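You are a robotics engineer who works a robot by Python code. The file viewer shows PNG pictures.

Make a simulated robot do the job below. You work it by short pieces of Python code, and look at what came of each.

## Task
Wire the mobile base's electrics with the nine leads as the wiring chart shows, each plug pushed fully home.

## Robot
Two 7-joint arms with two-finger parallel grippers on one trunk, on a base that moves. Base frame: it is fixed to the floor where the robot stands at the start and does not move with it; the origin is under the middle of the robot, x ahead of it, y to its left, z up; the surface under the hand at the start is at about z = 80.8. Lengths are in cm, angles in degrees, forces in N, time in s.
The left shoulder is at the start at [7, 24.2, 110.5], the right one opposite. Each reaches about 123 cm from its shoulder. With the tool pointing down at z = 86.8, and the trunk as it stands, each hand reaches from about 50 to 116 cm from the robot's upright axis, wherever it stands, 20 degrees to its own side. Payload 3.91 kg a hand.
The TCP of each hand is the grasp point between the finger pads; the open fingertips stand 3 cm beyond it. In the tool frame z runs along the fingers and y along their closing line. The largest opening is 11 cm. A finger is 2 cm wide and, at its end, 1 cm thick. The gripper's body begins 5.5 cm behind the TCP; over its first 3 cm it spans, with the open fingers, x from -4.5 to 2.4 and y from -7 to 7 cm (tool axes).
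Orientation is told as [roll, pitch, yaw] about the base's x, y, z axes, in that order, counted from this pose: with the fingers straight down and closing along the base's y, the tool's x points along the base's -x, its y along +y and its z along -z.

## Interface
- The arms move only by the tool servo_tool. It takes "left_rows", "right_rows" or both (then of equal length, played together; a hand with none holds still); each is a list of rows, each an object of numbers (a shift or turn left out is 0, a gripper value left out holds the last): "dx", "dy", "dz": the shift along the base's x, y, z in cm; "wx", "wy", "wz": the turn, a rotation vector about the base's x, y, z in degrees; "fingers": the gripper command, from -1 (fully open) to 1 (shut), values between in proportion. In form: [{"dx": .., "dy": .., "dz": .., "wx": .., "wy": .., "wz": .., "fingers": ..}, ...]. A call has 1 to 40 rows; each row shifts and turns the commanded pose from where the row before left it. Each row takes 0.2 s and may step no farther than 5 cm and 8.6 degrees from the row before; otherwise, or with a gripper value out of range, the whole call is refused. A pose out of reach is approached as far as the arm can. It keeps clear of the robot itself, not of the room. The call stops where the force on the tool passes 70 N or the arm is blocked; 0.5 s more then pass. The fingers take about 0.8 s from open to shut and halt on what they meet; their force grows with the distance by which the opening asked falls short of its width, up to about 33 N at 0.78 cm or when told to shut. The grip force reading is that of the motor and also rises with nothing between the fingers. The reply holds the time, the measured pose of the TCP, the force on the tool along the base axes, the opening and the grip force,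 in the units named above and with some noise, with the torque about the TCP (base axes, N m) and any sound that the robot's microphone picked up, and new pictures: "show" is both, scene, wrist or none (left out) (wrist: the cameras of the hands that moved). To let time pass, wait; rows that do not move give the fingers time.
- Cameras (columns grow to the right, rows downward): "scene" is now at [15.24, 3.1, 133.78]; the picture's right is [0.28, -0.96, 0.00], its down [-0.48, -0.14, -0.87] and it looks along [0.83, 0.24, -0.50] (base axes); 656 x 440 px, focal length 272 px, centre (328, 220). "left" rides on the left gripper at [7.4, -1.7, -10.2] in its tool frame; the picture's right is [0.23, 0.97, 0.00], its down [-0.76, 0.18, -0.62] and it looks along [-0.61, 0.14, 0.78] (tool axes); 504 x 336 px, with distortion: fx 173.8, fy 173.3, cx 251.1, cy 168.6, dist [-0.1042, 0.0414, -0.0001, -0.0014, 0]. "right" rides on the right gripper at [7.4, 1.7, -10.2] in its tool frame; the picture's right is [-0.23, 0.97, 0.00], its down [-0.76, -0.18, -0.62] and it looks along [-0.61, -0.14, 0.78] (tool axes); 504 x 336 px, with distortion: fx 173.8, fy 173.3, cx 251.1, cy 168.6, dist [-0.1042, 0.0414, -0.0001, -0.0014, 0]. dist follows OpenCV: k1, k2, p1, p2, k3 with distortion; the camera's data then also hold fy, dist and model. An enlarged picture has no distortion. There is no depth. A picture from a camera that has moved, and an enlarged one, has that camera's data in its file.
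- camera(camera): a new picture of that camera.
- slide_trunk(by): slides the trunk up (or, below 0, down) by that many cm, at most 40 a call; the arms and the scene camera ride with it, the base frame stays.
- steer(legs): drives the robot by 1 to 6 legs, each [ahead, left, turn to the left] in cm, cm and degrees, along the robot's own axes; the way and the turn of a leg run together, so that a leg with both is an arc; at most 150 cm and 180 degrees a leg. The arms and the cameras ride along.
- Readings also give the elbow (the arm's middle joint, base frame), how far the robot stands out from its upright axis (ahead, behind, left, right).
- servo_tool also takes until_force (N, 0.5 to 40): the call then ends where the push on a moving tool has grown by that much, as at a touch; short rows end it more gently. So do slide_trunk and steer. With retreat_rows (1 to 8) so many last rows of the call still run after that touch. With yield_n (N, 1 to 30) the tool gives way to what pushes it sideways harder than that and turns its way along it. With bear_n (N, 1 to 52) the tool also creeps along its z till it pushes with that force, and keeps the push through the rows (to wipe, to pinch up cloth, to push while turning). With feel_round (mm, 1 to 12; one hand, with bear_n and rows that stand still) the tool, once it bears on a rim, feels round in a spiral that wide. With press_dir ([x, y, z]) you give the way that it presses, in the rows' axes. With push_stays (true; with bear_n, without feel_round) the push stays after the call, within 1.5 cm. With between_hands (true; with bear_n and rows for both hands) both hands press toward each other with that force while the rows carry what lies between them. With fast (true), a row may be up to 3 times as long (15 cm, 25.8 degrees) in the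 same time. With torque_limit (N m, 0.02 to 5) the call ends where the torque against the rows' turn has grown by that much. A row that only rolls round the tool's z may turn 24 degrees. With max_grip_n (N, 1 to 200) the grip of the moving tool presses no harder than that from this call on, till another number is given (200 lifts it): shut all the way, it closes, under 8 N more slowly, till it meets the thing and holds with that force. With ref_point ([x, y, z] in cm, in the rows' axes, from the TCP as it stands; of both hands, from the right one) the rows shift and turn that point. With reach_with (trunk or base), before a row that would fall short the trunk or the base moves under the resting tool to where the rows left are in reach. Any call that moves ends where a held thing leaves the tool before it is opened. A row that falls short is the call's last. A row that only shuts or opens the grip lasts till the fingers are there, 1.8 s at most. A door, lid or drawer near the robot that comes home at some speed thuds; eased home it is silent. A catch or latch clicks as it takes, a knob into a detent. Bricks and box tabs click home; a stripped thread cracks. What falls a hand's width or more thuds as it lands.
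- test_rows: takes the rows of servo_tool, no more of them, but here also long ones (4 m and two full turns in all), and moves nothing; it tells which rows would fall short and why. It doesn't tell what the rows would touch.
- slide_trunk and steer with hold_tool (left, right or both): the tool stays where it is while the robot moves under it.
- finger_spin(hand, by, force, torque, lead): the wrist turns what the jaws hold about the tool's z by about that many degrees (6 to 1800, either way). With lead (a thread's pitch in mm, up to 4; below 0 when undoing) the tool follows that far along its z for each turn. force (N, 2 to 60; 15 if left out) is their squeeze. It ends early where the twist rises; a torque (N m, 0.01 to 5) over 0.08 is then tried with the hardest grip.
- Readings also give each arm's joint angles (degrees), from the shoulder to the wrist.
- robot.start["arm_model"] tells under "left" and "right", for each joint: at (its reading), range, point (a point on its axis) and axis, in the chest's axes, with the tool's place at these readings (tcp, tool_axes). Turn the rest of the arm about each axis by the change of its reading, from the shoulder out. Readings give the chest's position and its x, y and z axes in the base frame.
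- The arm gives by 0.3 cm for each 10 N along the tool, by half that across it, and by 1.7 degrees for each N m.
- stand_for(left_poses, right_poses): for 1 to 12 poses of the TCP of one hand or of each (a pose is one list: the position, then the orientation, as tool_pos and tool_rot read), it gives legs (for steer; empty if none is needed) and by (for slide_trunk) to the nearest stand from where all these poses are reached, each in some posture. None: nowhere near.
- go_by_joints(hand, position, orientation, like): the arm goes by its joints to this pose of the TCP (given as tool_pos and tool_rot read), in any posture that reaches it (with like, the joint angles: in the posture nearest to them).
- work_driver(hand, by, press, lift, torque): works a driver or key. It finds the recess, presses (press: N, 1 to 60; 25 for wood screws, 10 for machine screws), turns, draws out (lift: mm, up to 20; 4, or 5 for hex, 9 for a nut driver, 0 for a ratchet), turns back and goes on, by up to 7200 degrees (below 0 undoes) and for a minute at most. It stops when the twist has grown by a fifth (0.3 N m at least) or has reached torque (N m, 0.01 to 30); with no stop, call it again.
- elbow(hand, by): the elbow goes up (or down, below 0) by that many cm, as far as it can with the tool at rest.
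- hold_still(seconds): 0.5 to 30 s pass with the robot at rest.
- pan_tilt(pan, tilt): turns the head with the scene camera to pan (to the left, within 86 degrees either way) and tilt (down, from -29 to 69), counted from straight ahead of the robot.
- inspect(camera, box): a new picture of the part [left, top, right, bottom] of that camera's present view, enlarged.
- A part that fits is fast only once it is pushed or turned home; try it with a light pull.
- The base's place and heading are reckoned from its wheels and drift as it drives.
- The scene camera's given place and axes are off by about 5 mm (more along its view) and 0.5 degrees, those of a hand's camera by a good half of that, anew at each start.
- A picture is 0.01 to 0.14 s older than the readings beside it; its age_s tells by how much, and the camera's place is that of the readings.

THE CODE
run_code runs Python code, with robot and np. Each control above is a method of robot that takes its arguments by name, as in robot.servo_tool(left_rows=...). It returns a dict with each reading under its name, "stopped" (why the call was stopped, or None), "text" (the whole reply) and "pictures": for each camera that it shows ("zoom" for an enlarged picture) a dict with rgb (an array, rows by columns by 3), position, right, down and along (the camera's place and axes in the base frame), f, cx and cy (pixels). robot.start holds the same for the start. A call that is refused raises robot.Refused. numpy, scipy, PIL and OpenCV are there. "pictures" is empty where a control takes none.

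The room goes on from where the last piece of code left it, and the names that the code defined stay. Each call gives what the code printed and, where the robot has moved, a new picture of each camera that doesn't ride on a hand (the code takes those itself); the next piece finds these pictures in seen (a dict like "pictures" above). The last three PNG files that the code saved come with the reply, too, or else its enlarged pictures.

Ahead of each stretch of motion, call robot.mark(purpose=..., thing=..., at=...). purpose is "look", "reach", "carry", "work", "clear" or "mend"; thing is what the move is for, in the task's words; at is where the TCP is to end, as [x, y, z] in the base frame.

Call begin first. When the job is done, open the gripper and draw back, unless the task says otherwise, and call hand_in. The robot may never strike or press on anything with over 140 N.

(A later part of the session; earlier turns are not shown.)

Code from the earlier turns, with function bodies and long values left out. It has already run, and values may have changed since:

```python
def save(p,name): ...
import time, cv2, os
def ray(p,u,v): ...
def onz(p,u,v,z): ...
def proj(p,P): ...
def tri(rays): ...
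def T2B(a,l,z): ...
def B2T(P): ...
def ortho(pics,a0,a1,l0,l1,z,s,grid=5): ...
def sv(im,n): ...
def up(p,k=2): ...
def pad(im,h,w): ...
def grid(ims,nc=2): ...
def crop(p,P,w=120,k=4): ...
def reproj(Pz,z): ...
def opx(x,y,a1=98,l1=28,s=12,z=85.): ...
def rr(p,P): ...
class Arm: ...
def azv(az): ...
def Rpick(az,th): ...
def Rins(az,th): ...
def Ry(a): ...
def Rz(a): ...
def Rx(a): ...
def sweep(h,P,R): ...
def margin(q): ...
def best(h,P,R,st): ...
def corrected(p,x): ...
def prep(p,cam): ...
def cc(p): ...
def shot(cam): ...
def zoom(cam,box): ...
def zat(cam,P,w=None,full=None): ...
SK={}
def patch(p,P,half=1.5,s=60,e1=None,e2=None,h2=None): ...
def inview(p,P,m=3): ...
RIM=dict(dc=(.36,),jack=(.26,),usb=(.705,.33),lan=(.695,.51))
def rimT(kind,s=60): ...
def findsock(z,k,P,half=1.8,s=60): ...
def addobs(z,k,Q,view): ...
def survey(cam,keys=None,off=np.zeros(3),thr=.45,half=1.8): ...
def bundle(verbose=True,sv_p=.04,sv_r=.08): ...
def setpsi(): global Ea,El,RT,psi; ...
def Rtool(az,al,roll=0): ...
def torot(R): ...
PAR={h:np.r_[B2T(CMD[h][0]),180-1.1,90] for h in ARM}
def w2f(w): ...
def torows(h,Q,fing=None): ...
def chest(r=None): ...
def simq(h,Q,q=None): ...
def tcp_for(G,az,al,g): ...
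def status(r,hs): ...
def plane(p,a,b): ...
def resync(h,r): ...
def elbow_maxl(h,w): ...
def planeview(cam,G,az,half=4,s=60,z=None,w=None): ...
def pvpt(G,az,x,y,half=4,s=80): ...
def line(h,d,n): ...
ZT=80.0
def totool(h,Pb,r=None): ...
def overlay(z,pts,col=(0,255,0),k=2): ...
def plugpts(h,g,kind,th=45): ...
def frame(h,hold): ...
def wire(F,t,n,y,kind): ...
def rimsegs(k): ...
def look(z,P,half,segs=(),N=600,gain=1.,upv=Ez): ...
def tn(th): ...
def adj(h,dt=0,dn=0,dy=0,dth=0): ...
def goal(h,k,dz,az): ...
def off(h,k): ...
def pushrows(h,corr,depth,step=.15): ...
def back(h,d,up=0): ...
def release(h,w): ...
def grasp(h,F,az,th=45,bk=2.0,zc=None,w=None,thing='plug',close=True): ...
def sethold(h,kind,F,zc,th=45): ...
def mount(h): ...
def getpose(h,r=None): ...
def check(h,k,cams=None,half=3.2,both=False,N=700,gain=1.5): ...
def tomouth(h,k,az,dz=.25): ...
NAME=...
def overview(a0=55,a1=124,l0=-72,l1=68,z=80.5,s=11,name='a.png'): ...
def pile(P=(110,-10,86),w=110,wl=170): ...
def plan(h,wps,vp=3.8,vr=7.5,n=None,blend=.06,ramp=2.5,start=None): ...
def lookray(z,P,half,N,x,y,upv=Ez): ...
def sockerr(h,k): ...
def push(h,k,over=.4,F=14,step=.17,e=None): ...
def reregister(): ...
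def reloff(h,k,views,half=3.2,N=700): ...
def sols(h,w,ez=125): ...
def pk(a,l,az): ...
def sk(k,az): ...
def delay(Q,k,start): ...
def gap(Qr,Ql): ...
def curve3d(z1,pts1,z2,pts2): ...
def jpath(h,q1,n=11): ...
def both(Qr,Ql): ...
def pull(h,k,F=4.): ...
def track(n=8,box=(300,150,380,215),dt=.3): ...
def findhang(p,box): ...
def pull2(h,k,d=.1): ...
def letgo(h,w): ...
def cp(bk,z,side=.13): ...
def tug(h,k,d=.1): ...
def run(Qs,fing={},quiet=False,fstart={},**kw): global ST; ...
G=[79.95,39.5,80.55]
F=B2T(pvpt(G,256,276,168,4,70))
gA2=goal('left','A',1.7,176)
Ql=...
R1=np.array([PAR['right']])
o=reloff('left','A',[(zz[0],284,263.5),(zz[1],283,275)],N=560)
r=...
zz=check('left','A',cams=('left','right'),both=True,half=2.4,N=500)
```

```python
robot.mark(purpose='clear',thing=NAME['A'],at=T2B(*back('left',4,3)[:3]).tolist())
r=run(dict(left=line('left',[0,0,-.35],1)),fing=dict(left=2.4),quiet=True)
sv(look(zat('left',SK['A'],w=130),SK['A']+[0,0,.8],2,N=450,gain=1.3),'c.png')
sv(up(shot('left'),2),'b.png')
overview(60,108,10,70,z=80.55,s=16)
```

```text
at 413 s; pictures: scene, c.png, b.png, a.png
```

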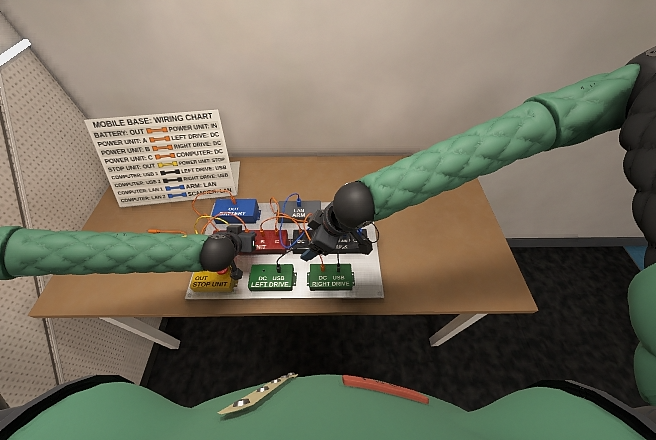

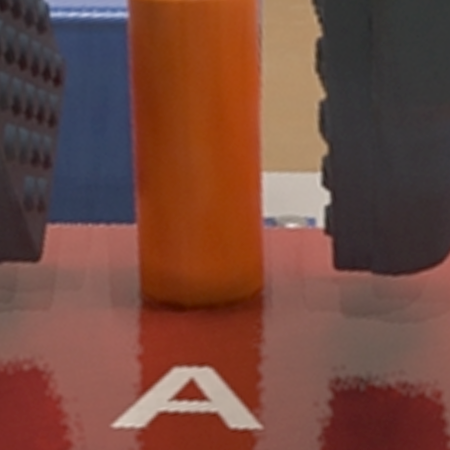

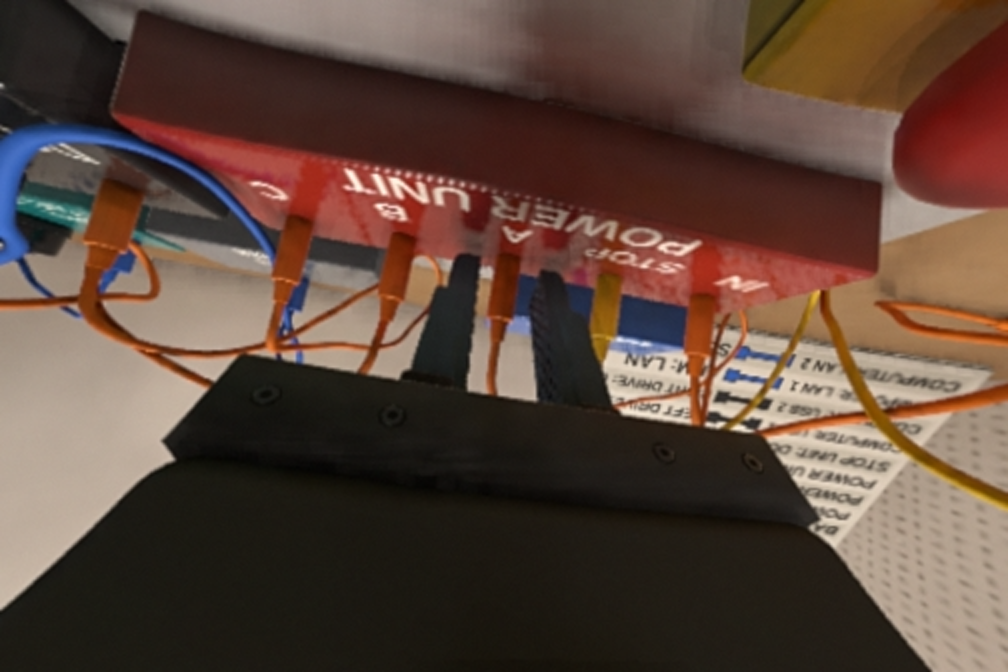

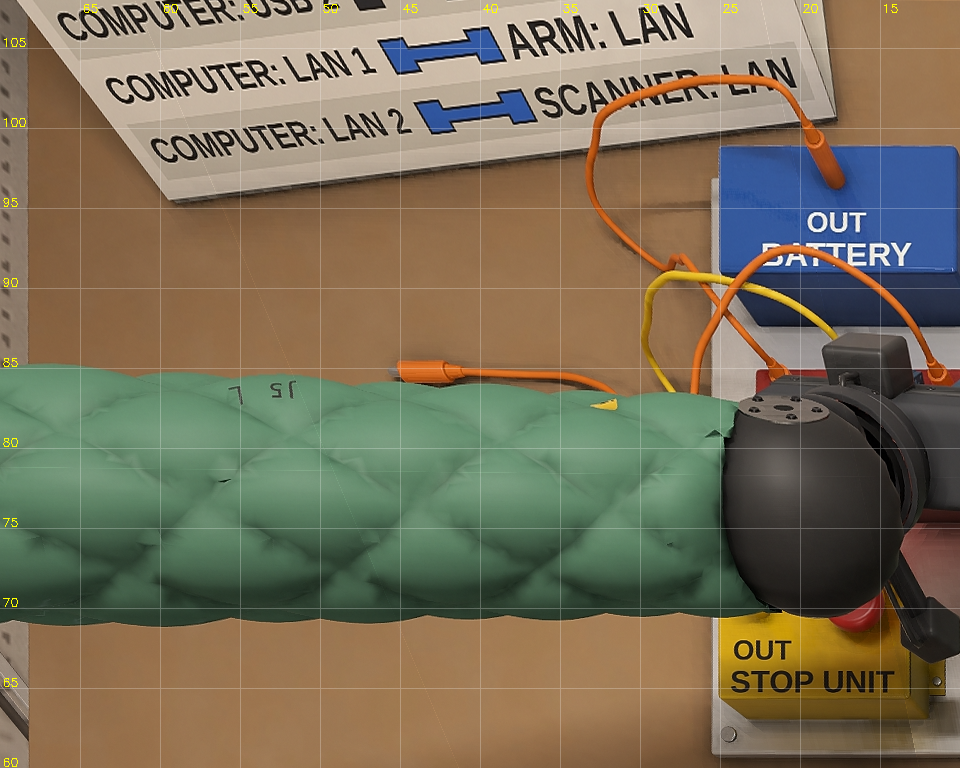

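```python
G=[84.75,43.7,80.55]
hv=tcp_for([84.7,43.2,ZT+4.5],89,45,[-1,0,3]);print(hv,sols('left',hv))
Ql=plan('left',[back('left',4,4),[73,13,102,168,122],[80,39,102,110,64],hv])
R1=np.array([PAR['right']])
print(both(R1,Ql));print(simq('left',Ql)[::3].round(0))
gD=goal('left','LDC',1.7,165)
Q2=plan('left',[hv+[0,0,5,2,3],[76,30,104,115,75],[67,8,101,155,122],gD+[-.5,0,4,0,0],gD],start=hv);print(len(Q2),simq('left',np.vstack([Ql,Q2]))[len(Ql)::3].round(0),max(elbow_maxl('left',w) for w in Q2))
```

```text
[84.68 41.79 87.33 89.   45.  ] [array([  64.43,   65.63,  -98.13,  101.74, -140.8 ,   94.6 ,  138.84,   50.25,   55.28,  125.46]), array([ 64.43,  65.63, -98.13, 101.74,  39.2 , -94.6 , -41.16,  50.25,  55.28, 125.46])]
22 gap 22.0 elbow 60.0 every row is in reach
True
[[  61.   62. -106.  128.    1.  -63.   95.    0.   51.   54.  123.]
 [  68.   70. -106.  138.   15.  -63.   85.    0.   48.   57.  129.]
 [  81.   78. -107.  137.   51.  -57.   51.    0.   42.   60.  134.]
 [  86.   79. -107.  127.   74.  -66.   17.    0.   41.   60.  136.]
 [  89.   77. -109.  119.   79.  -80.   -6.    0.   43.   60.  136.]
 [  90.   75. -111.  114.   72.  -91.  -24.    0.   45.   59.  136.]
 [  86.   68. -118.  107.   56.  -91.  -33.    0.   51.   56.  134.]
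 [  82.   62. -122.  102.   46.  -88.  -34.    0.   55.   54.  132.]]
21 [[  82.   63. -122.  102.   47.  -89.  -35.    0.   54.   54.  132.]
 [  87.   69. -117.  110.   59.  -92.  -32.    0.   50.   57.  135.]
 [  89.   74. -110.  120.   73.  -90.  -19.    0.   45.   59.  136.]
 [  88.   78. -107.  128.   77.  -77.   -0.    0.   42.   60.  136.]
 [  83.   79. -107.  137.   65.  -61.   25.    0.   41.   60.  135.]
 [  46.   74.  -78.  142.   38.  -59.   51.    2.   41.   59.  125.]
 [ -11.   49.  -32.  141.    3.  -66.   44.    0.   24.   48.  100.]] 60.17731665215757
at 413 s; pictures: scene
```

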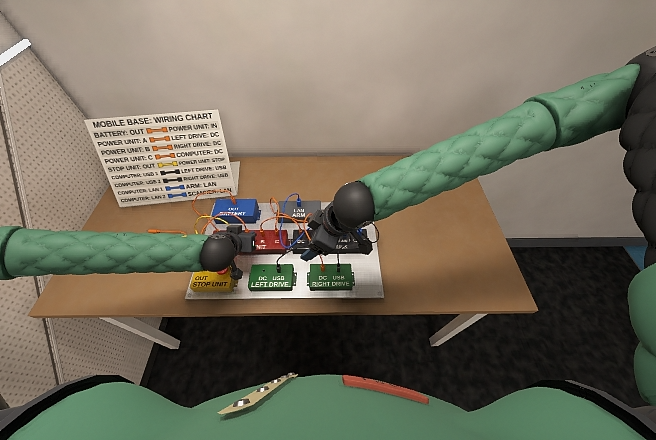

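```python
robot.mark(purpose='reach',thing='orange plug for LEFT DRIVE DC',at=T2B(*hv[:3]).tolist())
r=run(dict(left=Ql))
sv(grid([planeview('left',G,89,4,70),planeview('scene',G,89,4,70)]),'a.png')
z=zoom('scene',[130,165,300,279]);sv(z['rgb'],'b.png')
for az in (125,140,150,165): print(az,sols('left',goal('left','LDC',1.7,az)))
```

```text
t=417.4 stopped=None
 left tcp [84.69 41.76 87.26] err [ 0.01 -0.03 -0.06] rot [-0.17  0.13  0.43] F [-0.22  0.28 -0.1 ] w 2.39 gf 0.0
   q [  82.   63. -121.  103.   46.  -89.  -34.] elbow [ 53.98  54.5  131.8 ]
  NOTE left joints allow a turn about the tool's z of: [140.0, -220.0] | stops so far: 1
125 [array([  55.39,   71.74, -103.67,  133.3 , -164.2 ,   26.19, -138.39,   43.88,   57.8 ,  124.73]), array([  55.39,   71.74, -103.67,  133.3 ,   15.8 ,  -26.19,   41.61,   43.88,   57.8 ,  124.73])]
140 [array([  61.89,   68.68, -114.04,  136.21,  175.48,   39.8 , -108.26,   47.  ,   56.66,  124.9 ]), array([  61.89,   68.68, -114.04,  136.21,   -4.52,  -39.8 ,   71.74,   47.  ,   56.66,  124.9 ])]
150 [array([  67.33,   64.8 , -121.95,  137.65,  169.87,   51.18,  -93.97,   50.67,   55.03,  125.17]), array([  67.33,   64.8 , -121.95,  137.65,  -10.13,  -51.18,   86.03,   50.67,   55.03,  125.17])]
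165 [array([  69.73,   58.37, -126.47,  138.9 ,  169.6 ,   68.48,  -79.21,   55.7 ,   51.82,  124.15]), array([  69.73,   58.37, -126.47,  138.9 ,  -10.4 ,  -68.48,  100.79,   55.7 ,   51.82,  124.15])]
at 417 s; pictures: scene, a.png, b.png
```

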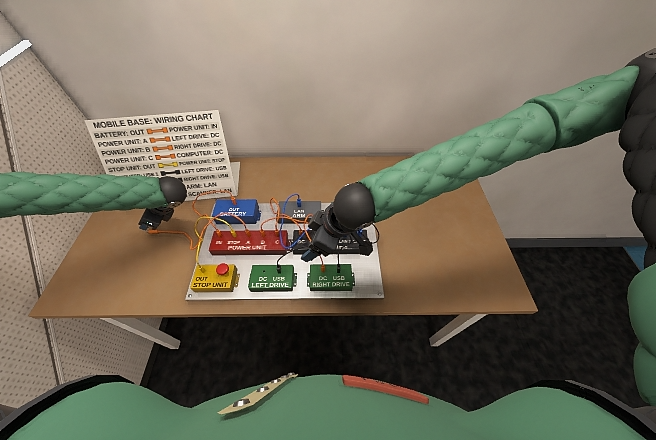

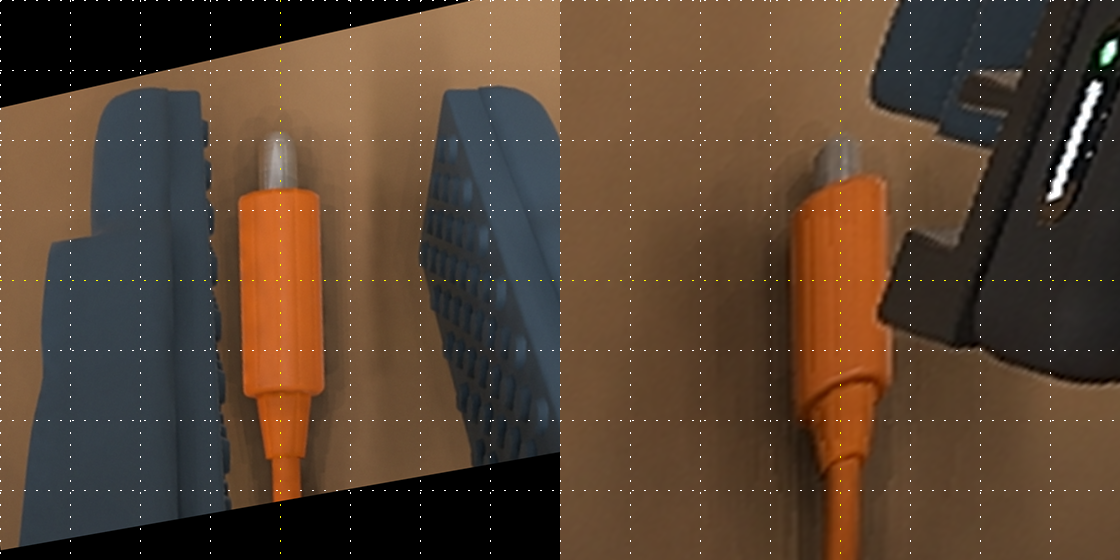

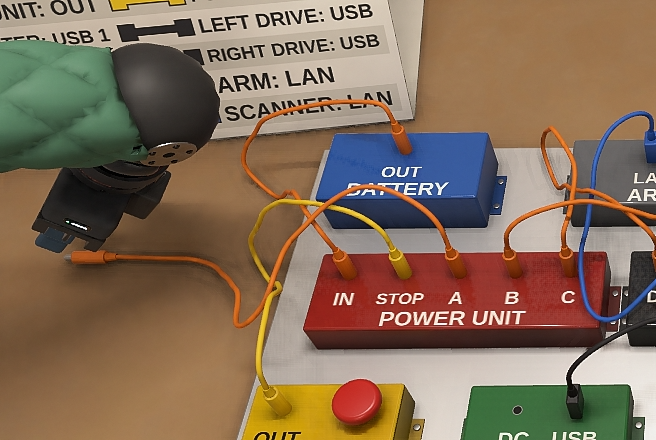

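```python
F=B2T(pvpt(G,89,279,198,4,70));print(F)
r=grasp('left',F,90.5,45,bk=1.9,thing='orange plug for LEFT DRIVE DC')
sethold('left','dc',F,80.58,45)
zz=check('left',None,cams=('left',),both=True,N=560)
gD=goal('left','LDC',1.7,152)
Ql=plan('left',[PAR['left']+[-.5,0,6,2,3],[77,33,102,110,68],[72,12,101,138,104],gD+[.6,.3,4,-2,-6],gD],vp=3.4)
print(both(R1,Ql),gap(R1,Ql));print(simq('left',Ql)[::2].round(0))
```

```text
[84.76 44.87 80.55]
t=420.3 stopped=stopped in row 7 (left hand): the force on the tool changed by as much as was asked; the commanded pose now lies on the row's line, as far along as the tool got
 left tcp [84.92 41.46 82.75] err [ 0.14 -0.18  0.17] rot [-0.38  0.12  0.12] F [ 0.08  0.92 -0.8 ] w 2.39 gf 0.0
   q [  78.   61. -121.   99.   46.  -87.  -31.] elbow [ 55.82  53.1  129.31]
  NOTE left joints allow a turn about the tool's z of: [150.0, -220.0] | stops so far: 1 | stopped in row 7 (left hand): the force on the tool changed by as much as was asked; the commanded pose now lies on the row's line, as far along as the tool got
corner [84.9  42.85 79.91]
t=420.8 stopped=None
 left tcp [84.89 41.62 82.82] err [-0.04  0.16  0.07] rot [-0.01  0.18  0.07] F [ 0.54  0.04 -0.7 ] w 0.98 gf 33.1
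   q [  78.   61. -121.   99.   46.  -87.  -32.] elbow [ 55.33  53.3  129.57]
  NOTE left joints allow a turn about the tool's z of: [150.0, -220.0] | stops so far: 1
hold [0.74 0.02 3.87]
21 gap 18.0 elbow 59.0 every row is in reach
True [43. 43. 44. 44. 44. 44. 44. 44. 42. 40. 37. 33. 30. 26. 23. 21. 19. 18. 18. 18. 18.]
[[  78.   61. -120.   98.   47.  -86.  -32.    0.   56.   53.  129.]
 [  81.   64. -119.  103.   50.  -89.  -33.    0.   53.   55.  132.]
 [  84.   69. -115.  110.   58.  -91.  -30.    0.   50.   57.  134.]
 [  86.   72. -111.  116.   66.  -92.  -25.    0.   47.   58.  135.]
 [  87.   75. -108.  121.   73.  -89.  -16.    0.   45.   59.  135.]
 [  85.   75. -106.  126.   76.  -81.   -4.    0.   45.   59.  135.]
 [  83.   74. -105.  131.   73.  -71.   11.    0.   46.   59.  134.]
 [  79.   73. -105.  136.   60.  -61.   29.    0.   46.   58.  133.]
 [  69.   71. -106.  140.   34.  -53.   51.    0.   47.   58.  129.]
 [  56.   68. -105.  139.    4.  -52.   72.    0.   47.   56.  123.]
 [  51.   67. -105.  138.   -7.  -52.   79.    0.   46.   56.  121.]]
at 421 s; pictures: scene, b.png
```

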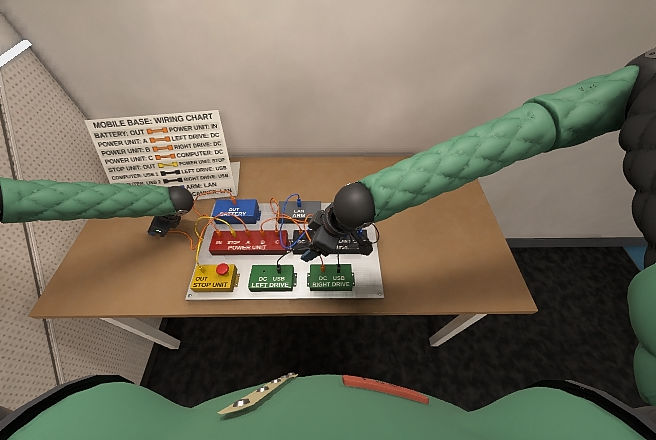

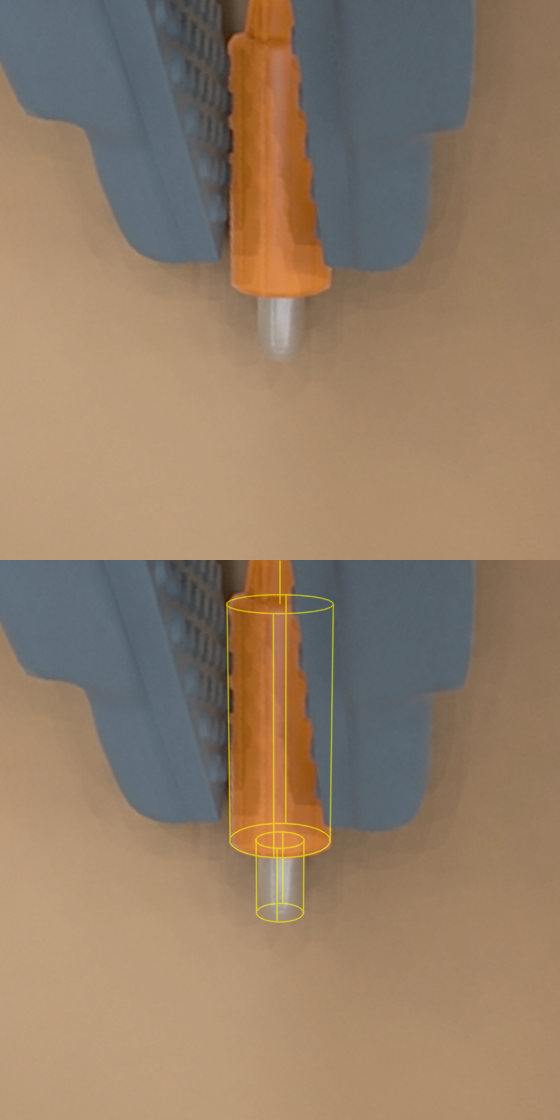

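```python
robot.mark(purpose='carry',thing='orange lead to LEFT DRIVE DC',at=T2B(*gD[:3]).tolist())
r=run(dict(left=Ql))
zz=check('left','LDC',cams=('left','right'),both=True,N=560)
z=zoom('scene',[170,190,340,304]);sv(z['rgb'],'c.png')
```

```text
t=426.0 stopped=None
 left tcp [66.    4.04 89.  ] err [-0.1  0.2  0.2] rot [ 0.18  0.31 -0.02] F [-0.22  0.28  0.3 ] w 0.98 gf 32.6
   q [  50.   67. -103.  138.   -7.  -53.   78.] elbow [ 45.47  55.77 121.16]
  NOTE left joints allow a turn about the tool's z of: [270.0, -200.0] | stops so far: 1
front - socket [-0.12  0.21  1.89] axis [ -0.31   0.18 -57.3 ] y [26.92 50.58  0.01]
at 426 s; pictures: scene, b.png, c.png
```

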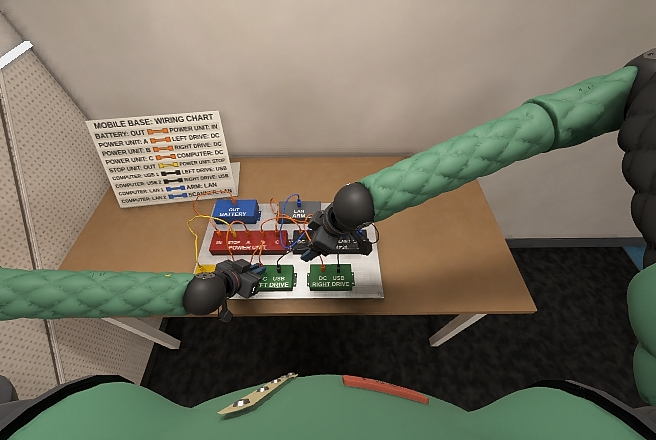

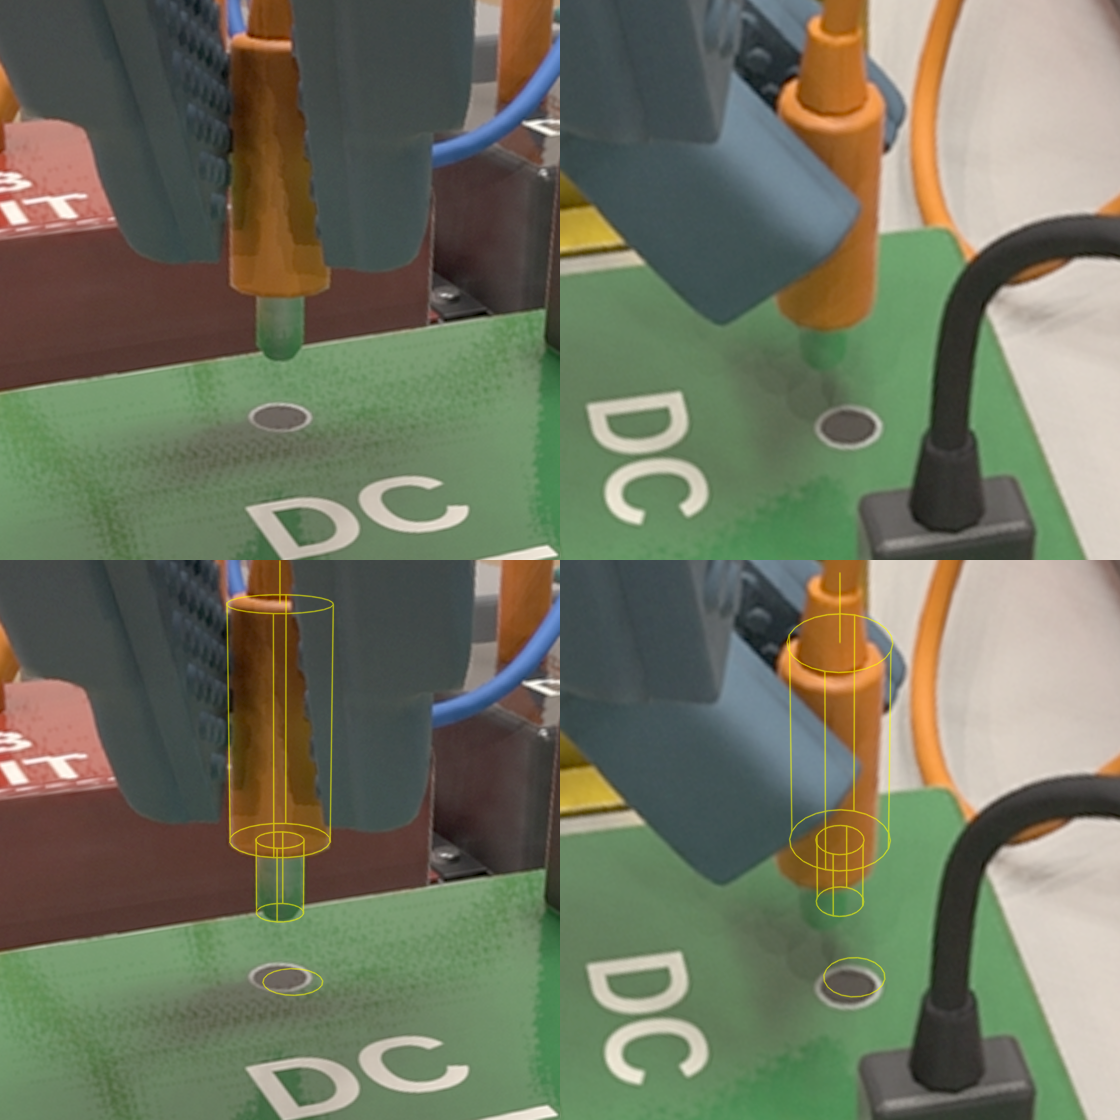

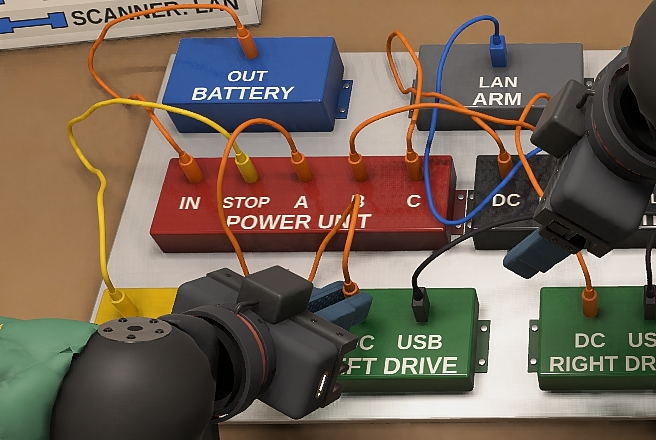

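```python
o=reloff('left','LDC',[(zz[0],279.5,280),(zz[1],263.5,289)],N=560);print(o)
r=push('left','LDC',e=np.r_[off('left','LDC')[:2]-o,0.1])
if 'snap' in r['text']: r=tug('left','LDC',d=.08)
zz=check('left','LDC',cams=('left','right'),both=True,half=2.4,N=500)
```

```text
[-0.27  0.12]
offset [-0.27  0.12  1.79]
t=428.7 stopped=None
 left tcp [66.29  3.87 87.19] err [-0.09  0.15  0.58] rot [-0.04 -0.04  0.04] F [1.88 1.61 8.8 ] w 0.98 gf 32.8
   q [  48.   66. -103.  136.   -9.  -52.   79.] elbow [ 45.57  55.51 120.01]
  NOTE left joints allow a turn about the tool's z of: [280.0, -200.0] | heard: snap | stops so far: 1
after push [0.19 0.03 0.09]
pull force [-1.43  0.46 -9.7 ] off [0.11 0.13 0.07] []
front - socket [0.11 0.13 0.07] axis [ -0.98   0.3  -57.29] y [26.99 50.54 -0.2 ]
at 430 s; pictures: scene, b.png
```

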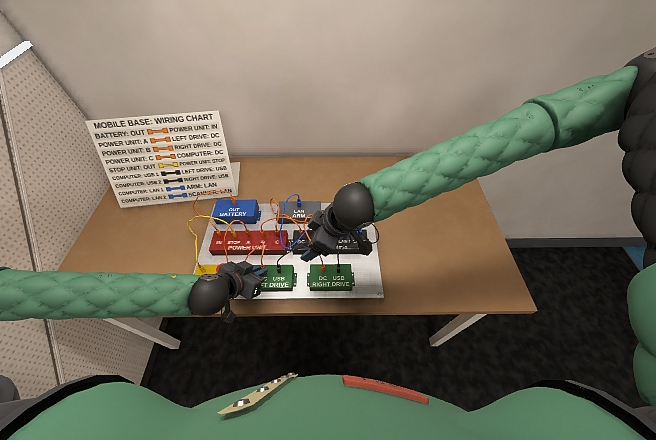

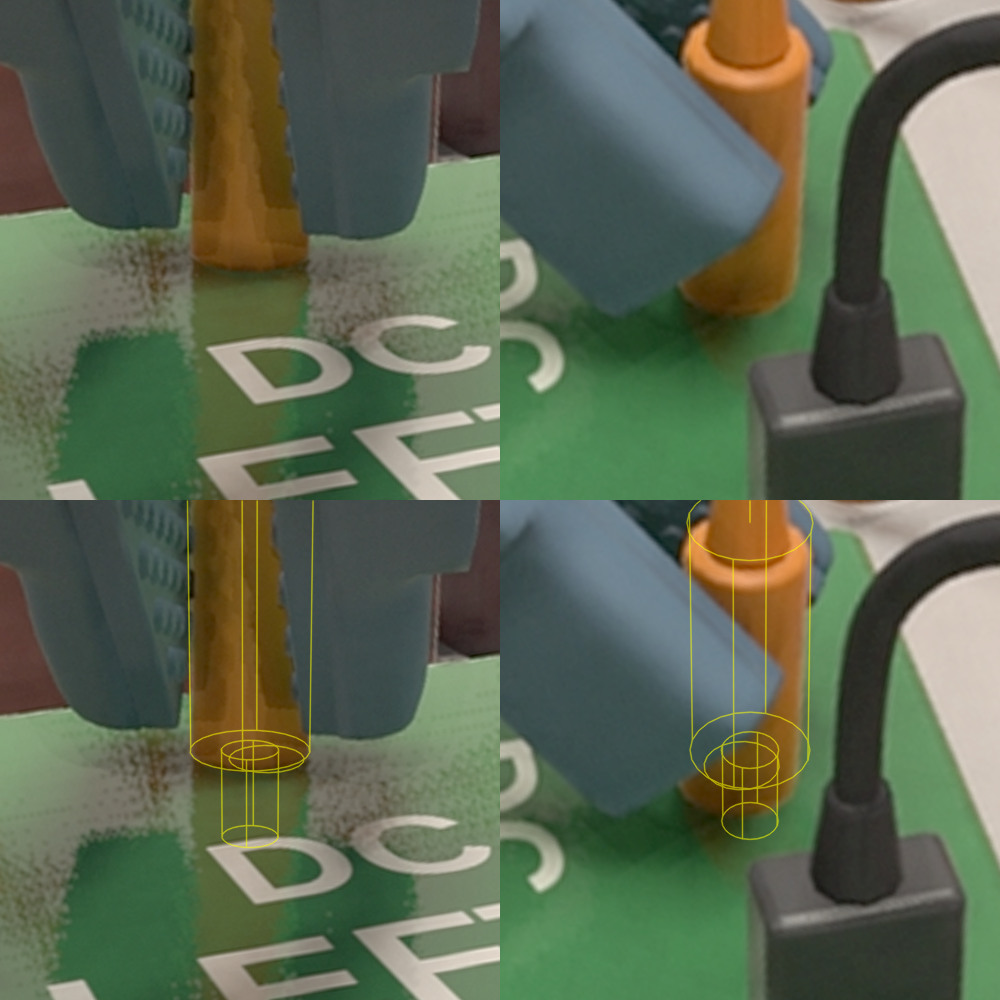

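```python
robot.mark(purpose='work',thing=NAME['LDC'],at=T2B(*(PAR['left'][:3]+[0,0,-.1])).tolist())
r=run(dict(left=line('left',[0,0,-.62],2)),quiet=True);print(B2T(r['left_force']))
robot.mark(purpose='clear',thing=NAME['LDC'],at=T2B(*back('left',4,3)[:3]).tolist())
r=run(dict(left=line('left',[0,0,.2],1)),fing=dict(left=2.4),quiet=True)
def allplugs(cam,keys,w=84,N=330):
    S=shot(cam);ims=[]
    for k in keys:
        P=SK[k]+[0,0,1.2];im=look(zat(cam,P,w=w,full=S),P,2.4,N=N,gain=1.4)
        cv2.putText(im,k,(5,22),cv2.FONT_HERSHEY_SIMPLEX,.7,(255,255,0),2);ims.append(im)
    return ims
sv(grid(allplugs('left',['LDC','LU','A','B','C','CDC','U1','STOP','IN','U2','L1','L2']),4),'a.png')
sv(grid(allplugs('right',['LDC','LU','RDC','RU','U1','U2','L1','L2','ARM','SCAN','BAT','IN']),4),'b.png')
```

```text
[-4.27  0.1   6.8 ]
at 432 s; pictures: scene, a.png, b.png
```

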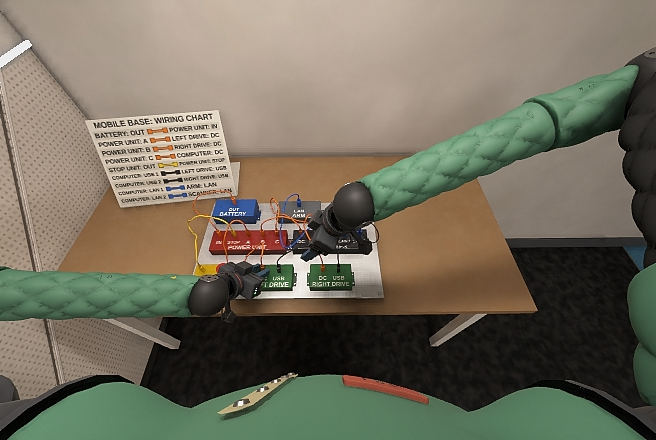

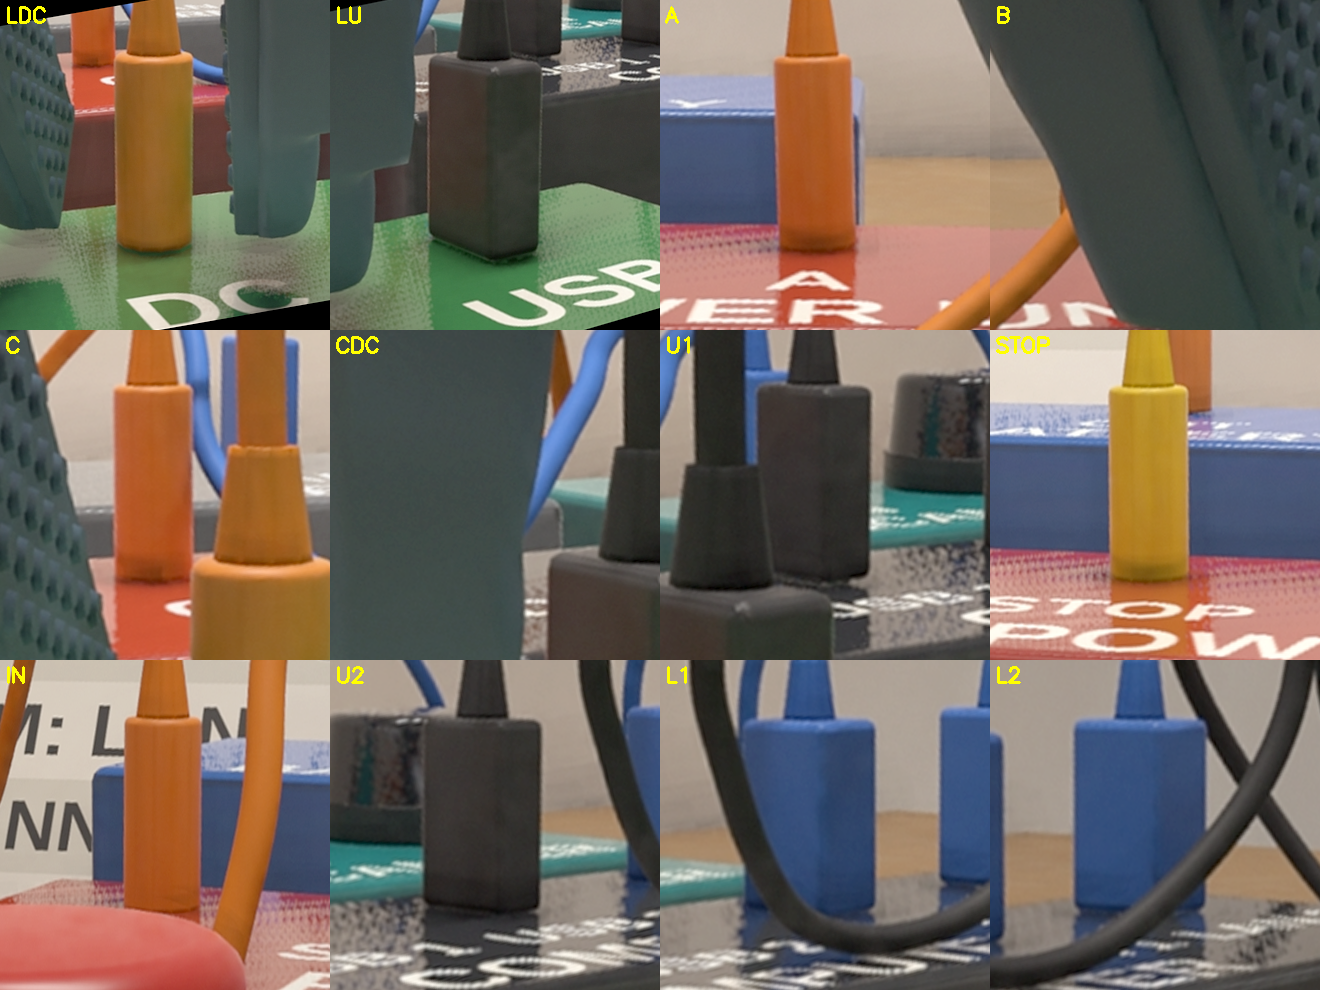

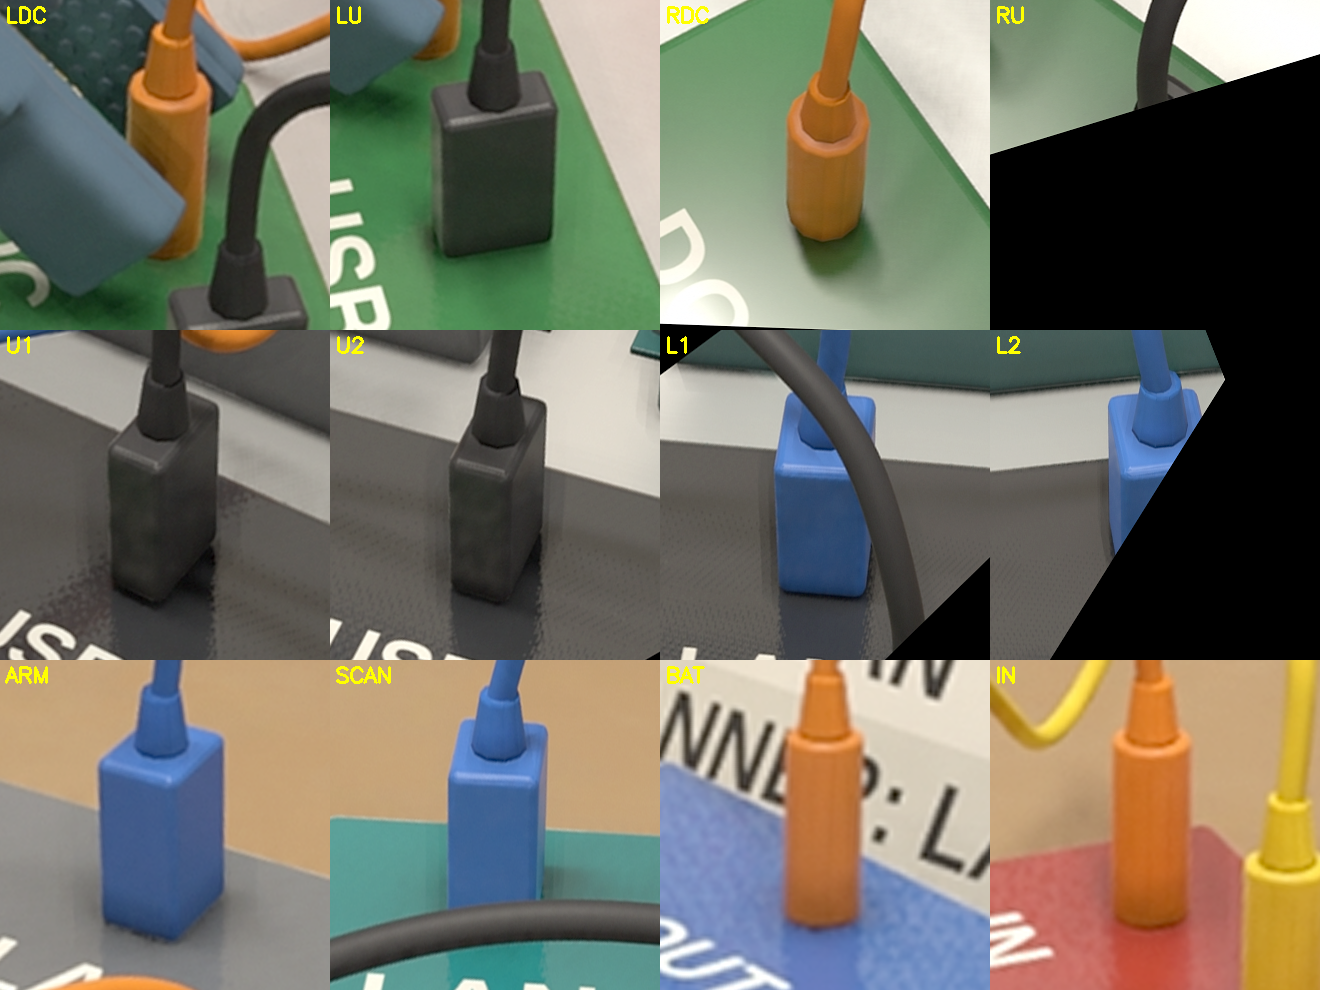

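```python
ims=[]
for k in ('LU','LDC','U1','U2','L2','A'):
    P=SK[k]+[0,0,.3];im=look(zat('left',P,w=84),P,1.3,N=520,gain=1.8);cv2.putText(im,k,(5,22),cv2.FONT_HERSHEY_SIMPLEX,.7,(255,255,0),2);ims.append(im)
sv(grid(ims,3),'a.png');print(RIM)
```

```text
{'dc': (0.36,), 'jack': (0.26,), 'usb': (0.705, 0.33), 'lan': (0.695, 0.51)}
at 432 s; pictures: a.png
```

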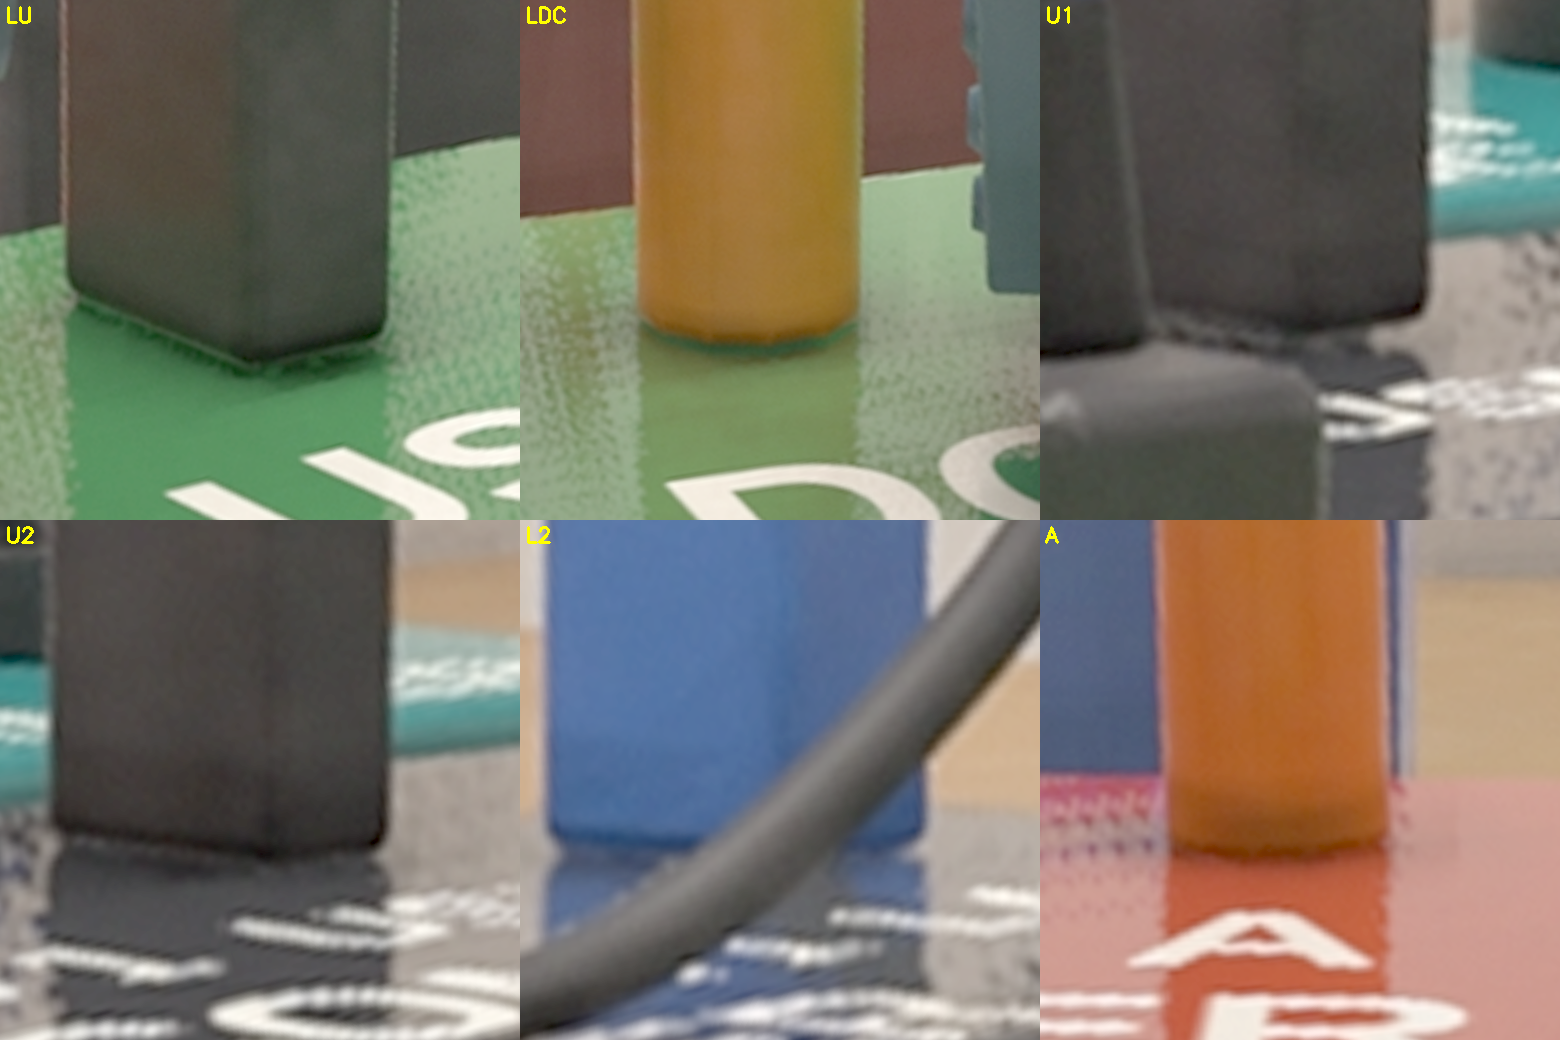

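```python
wL=np.array([68,32,104,132,112.]);wR=np.array([70,-40,106,245,112.])
Ql=plan('left',[back('left',3.5,1),[64.5,12,98,143,122],wL])
Qr=plan('right',[[69,-20,105,248,116],wR],n=len(Ql))
ok=both(Qr,Ql);print(simq('left',Ql)[::2].round(0));print(Ql.round(0))
if ok and max(elbow_maxl('left',w) for w in Ql)<63.5:
    robot.mark(purpose='clear',thing='the wired board',at=T2B(*wL[:3]).tolist())
    r=run(dict(left=Ql,right=Qr),fing=dict(left=8),fstart=dict(left=6))
    z=zoom('scene',[175,175,395,322]);sv(cv2.resize(z['rgb'],None,fx=2,fy=2,interpolation=cv2.INTER_CUBIC),'a.png')
    z=zoom('scene',[80,102,250,216]);sv(cv2.resize(z['rgb'],None,fx=1.6,fy=1.6,interpolation=cv2.INTER_CUBIC),'b.png')
    sv(grid(allplugs('scene',['BAT','IN','STOP','A','B','C','CDC','U1','U2','L1','L2','ARM','SCAN','SO','LDC','LU','RDC','RU'],w=110,N=250),6),'c.png')
```

```text
12 gap 20.0 elbow 62.0 every row is in reach
[[  49.   66. -104.  136.   -9.  -51.   79.    0.   46.   56.  121.]
 [  54.   72. -105.  141.    0.  -49.   72.    0.   43.   58.  125.]
 [  51.   81.  -90.  142.   33.  -44.   43.    1.   37.   61.  130.]
 [  51.   89.  -85.  141.   51.  -43.   24.    0.   31.   62.  135.]
 [  53.   95.  -82.  136.   69.  -43.    3.    0.   27.   62.  139.]
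 [  54.   98.  -80.  132.   81.  -46.  -13.    0.   24.   62.  141.]]
[[ 66.   4.  87. 152. 135.]
 [ 65.   5.  89. 152. 135.]
 [ 64.   7.  92. 150. 132.]
 [ 64.   9.  95. 147. 127.]
 [ 65.  12.  97. 144. 123.]
 [ 65.  15.  99. 141. 121.]
 [ 66.  19. 100. 139. 119.]
 [ 66.  22. 101. 137. 117.]
 [ 67.  26. 102. 135. 115.]
 [ 68.  29. 103. 134. 113.]
 [ 68.  31. 104. 132. 112.]
 [ 68.  32. 104. 132. 112.]]
t=435.0 stopped=None
 left tcp [ 67.91  32.09 104.15] err [-0.09  0.09  0.15] rot [-0.05  0.31  0.02] F [-0.55  0.91 -0.6 ] w 8.03 gf 0.1
   q [ 74. 100. -97. 132.  82. -51. -15.] elbow [ 22.33  62.14 138.13]
 right tcp [ 70.17 -40.21 105.97] err [ 0.17 -0.21 -0.03] rot [0.12 0.16 0.25] F [-0.06 -0.51  1.  ] w 7.95 gf 0.0
   q [ 102.   68. -123.  139.   73.  -50.    6.] elbow [ 47.19 -90.05 140.16]
  NOTE left joints allow a turn about the tool's z of: [150.0, -180.0] | right joints allow a turn about the tool's z of: [170.0, -180.0] | stops so far: 1
at 435 s; pictures: scene, a.png, b.png, c.png
```

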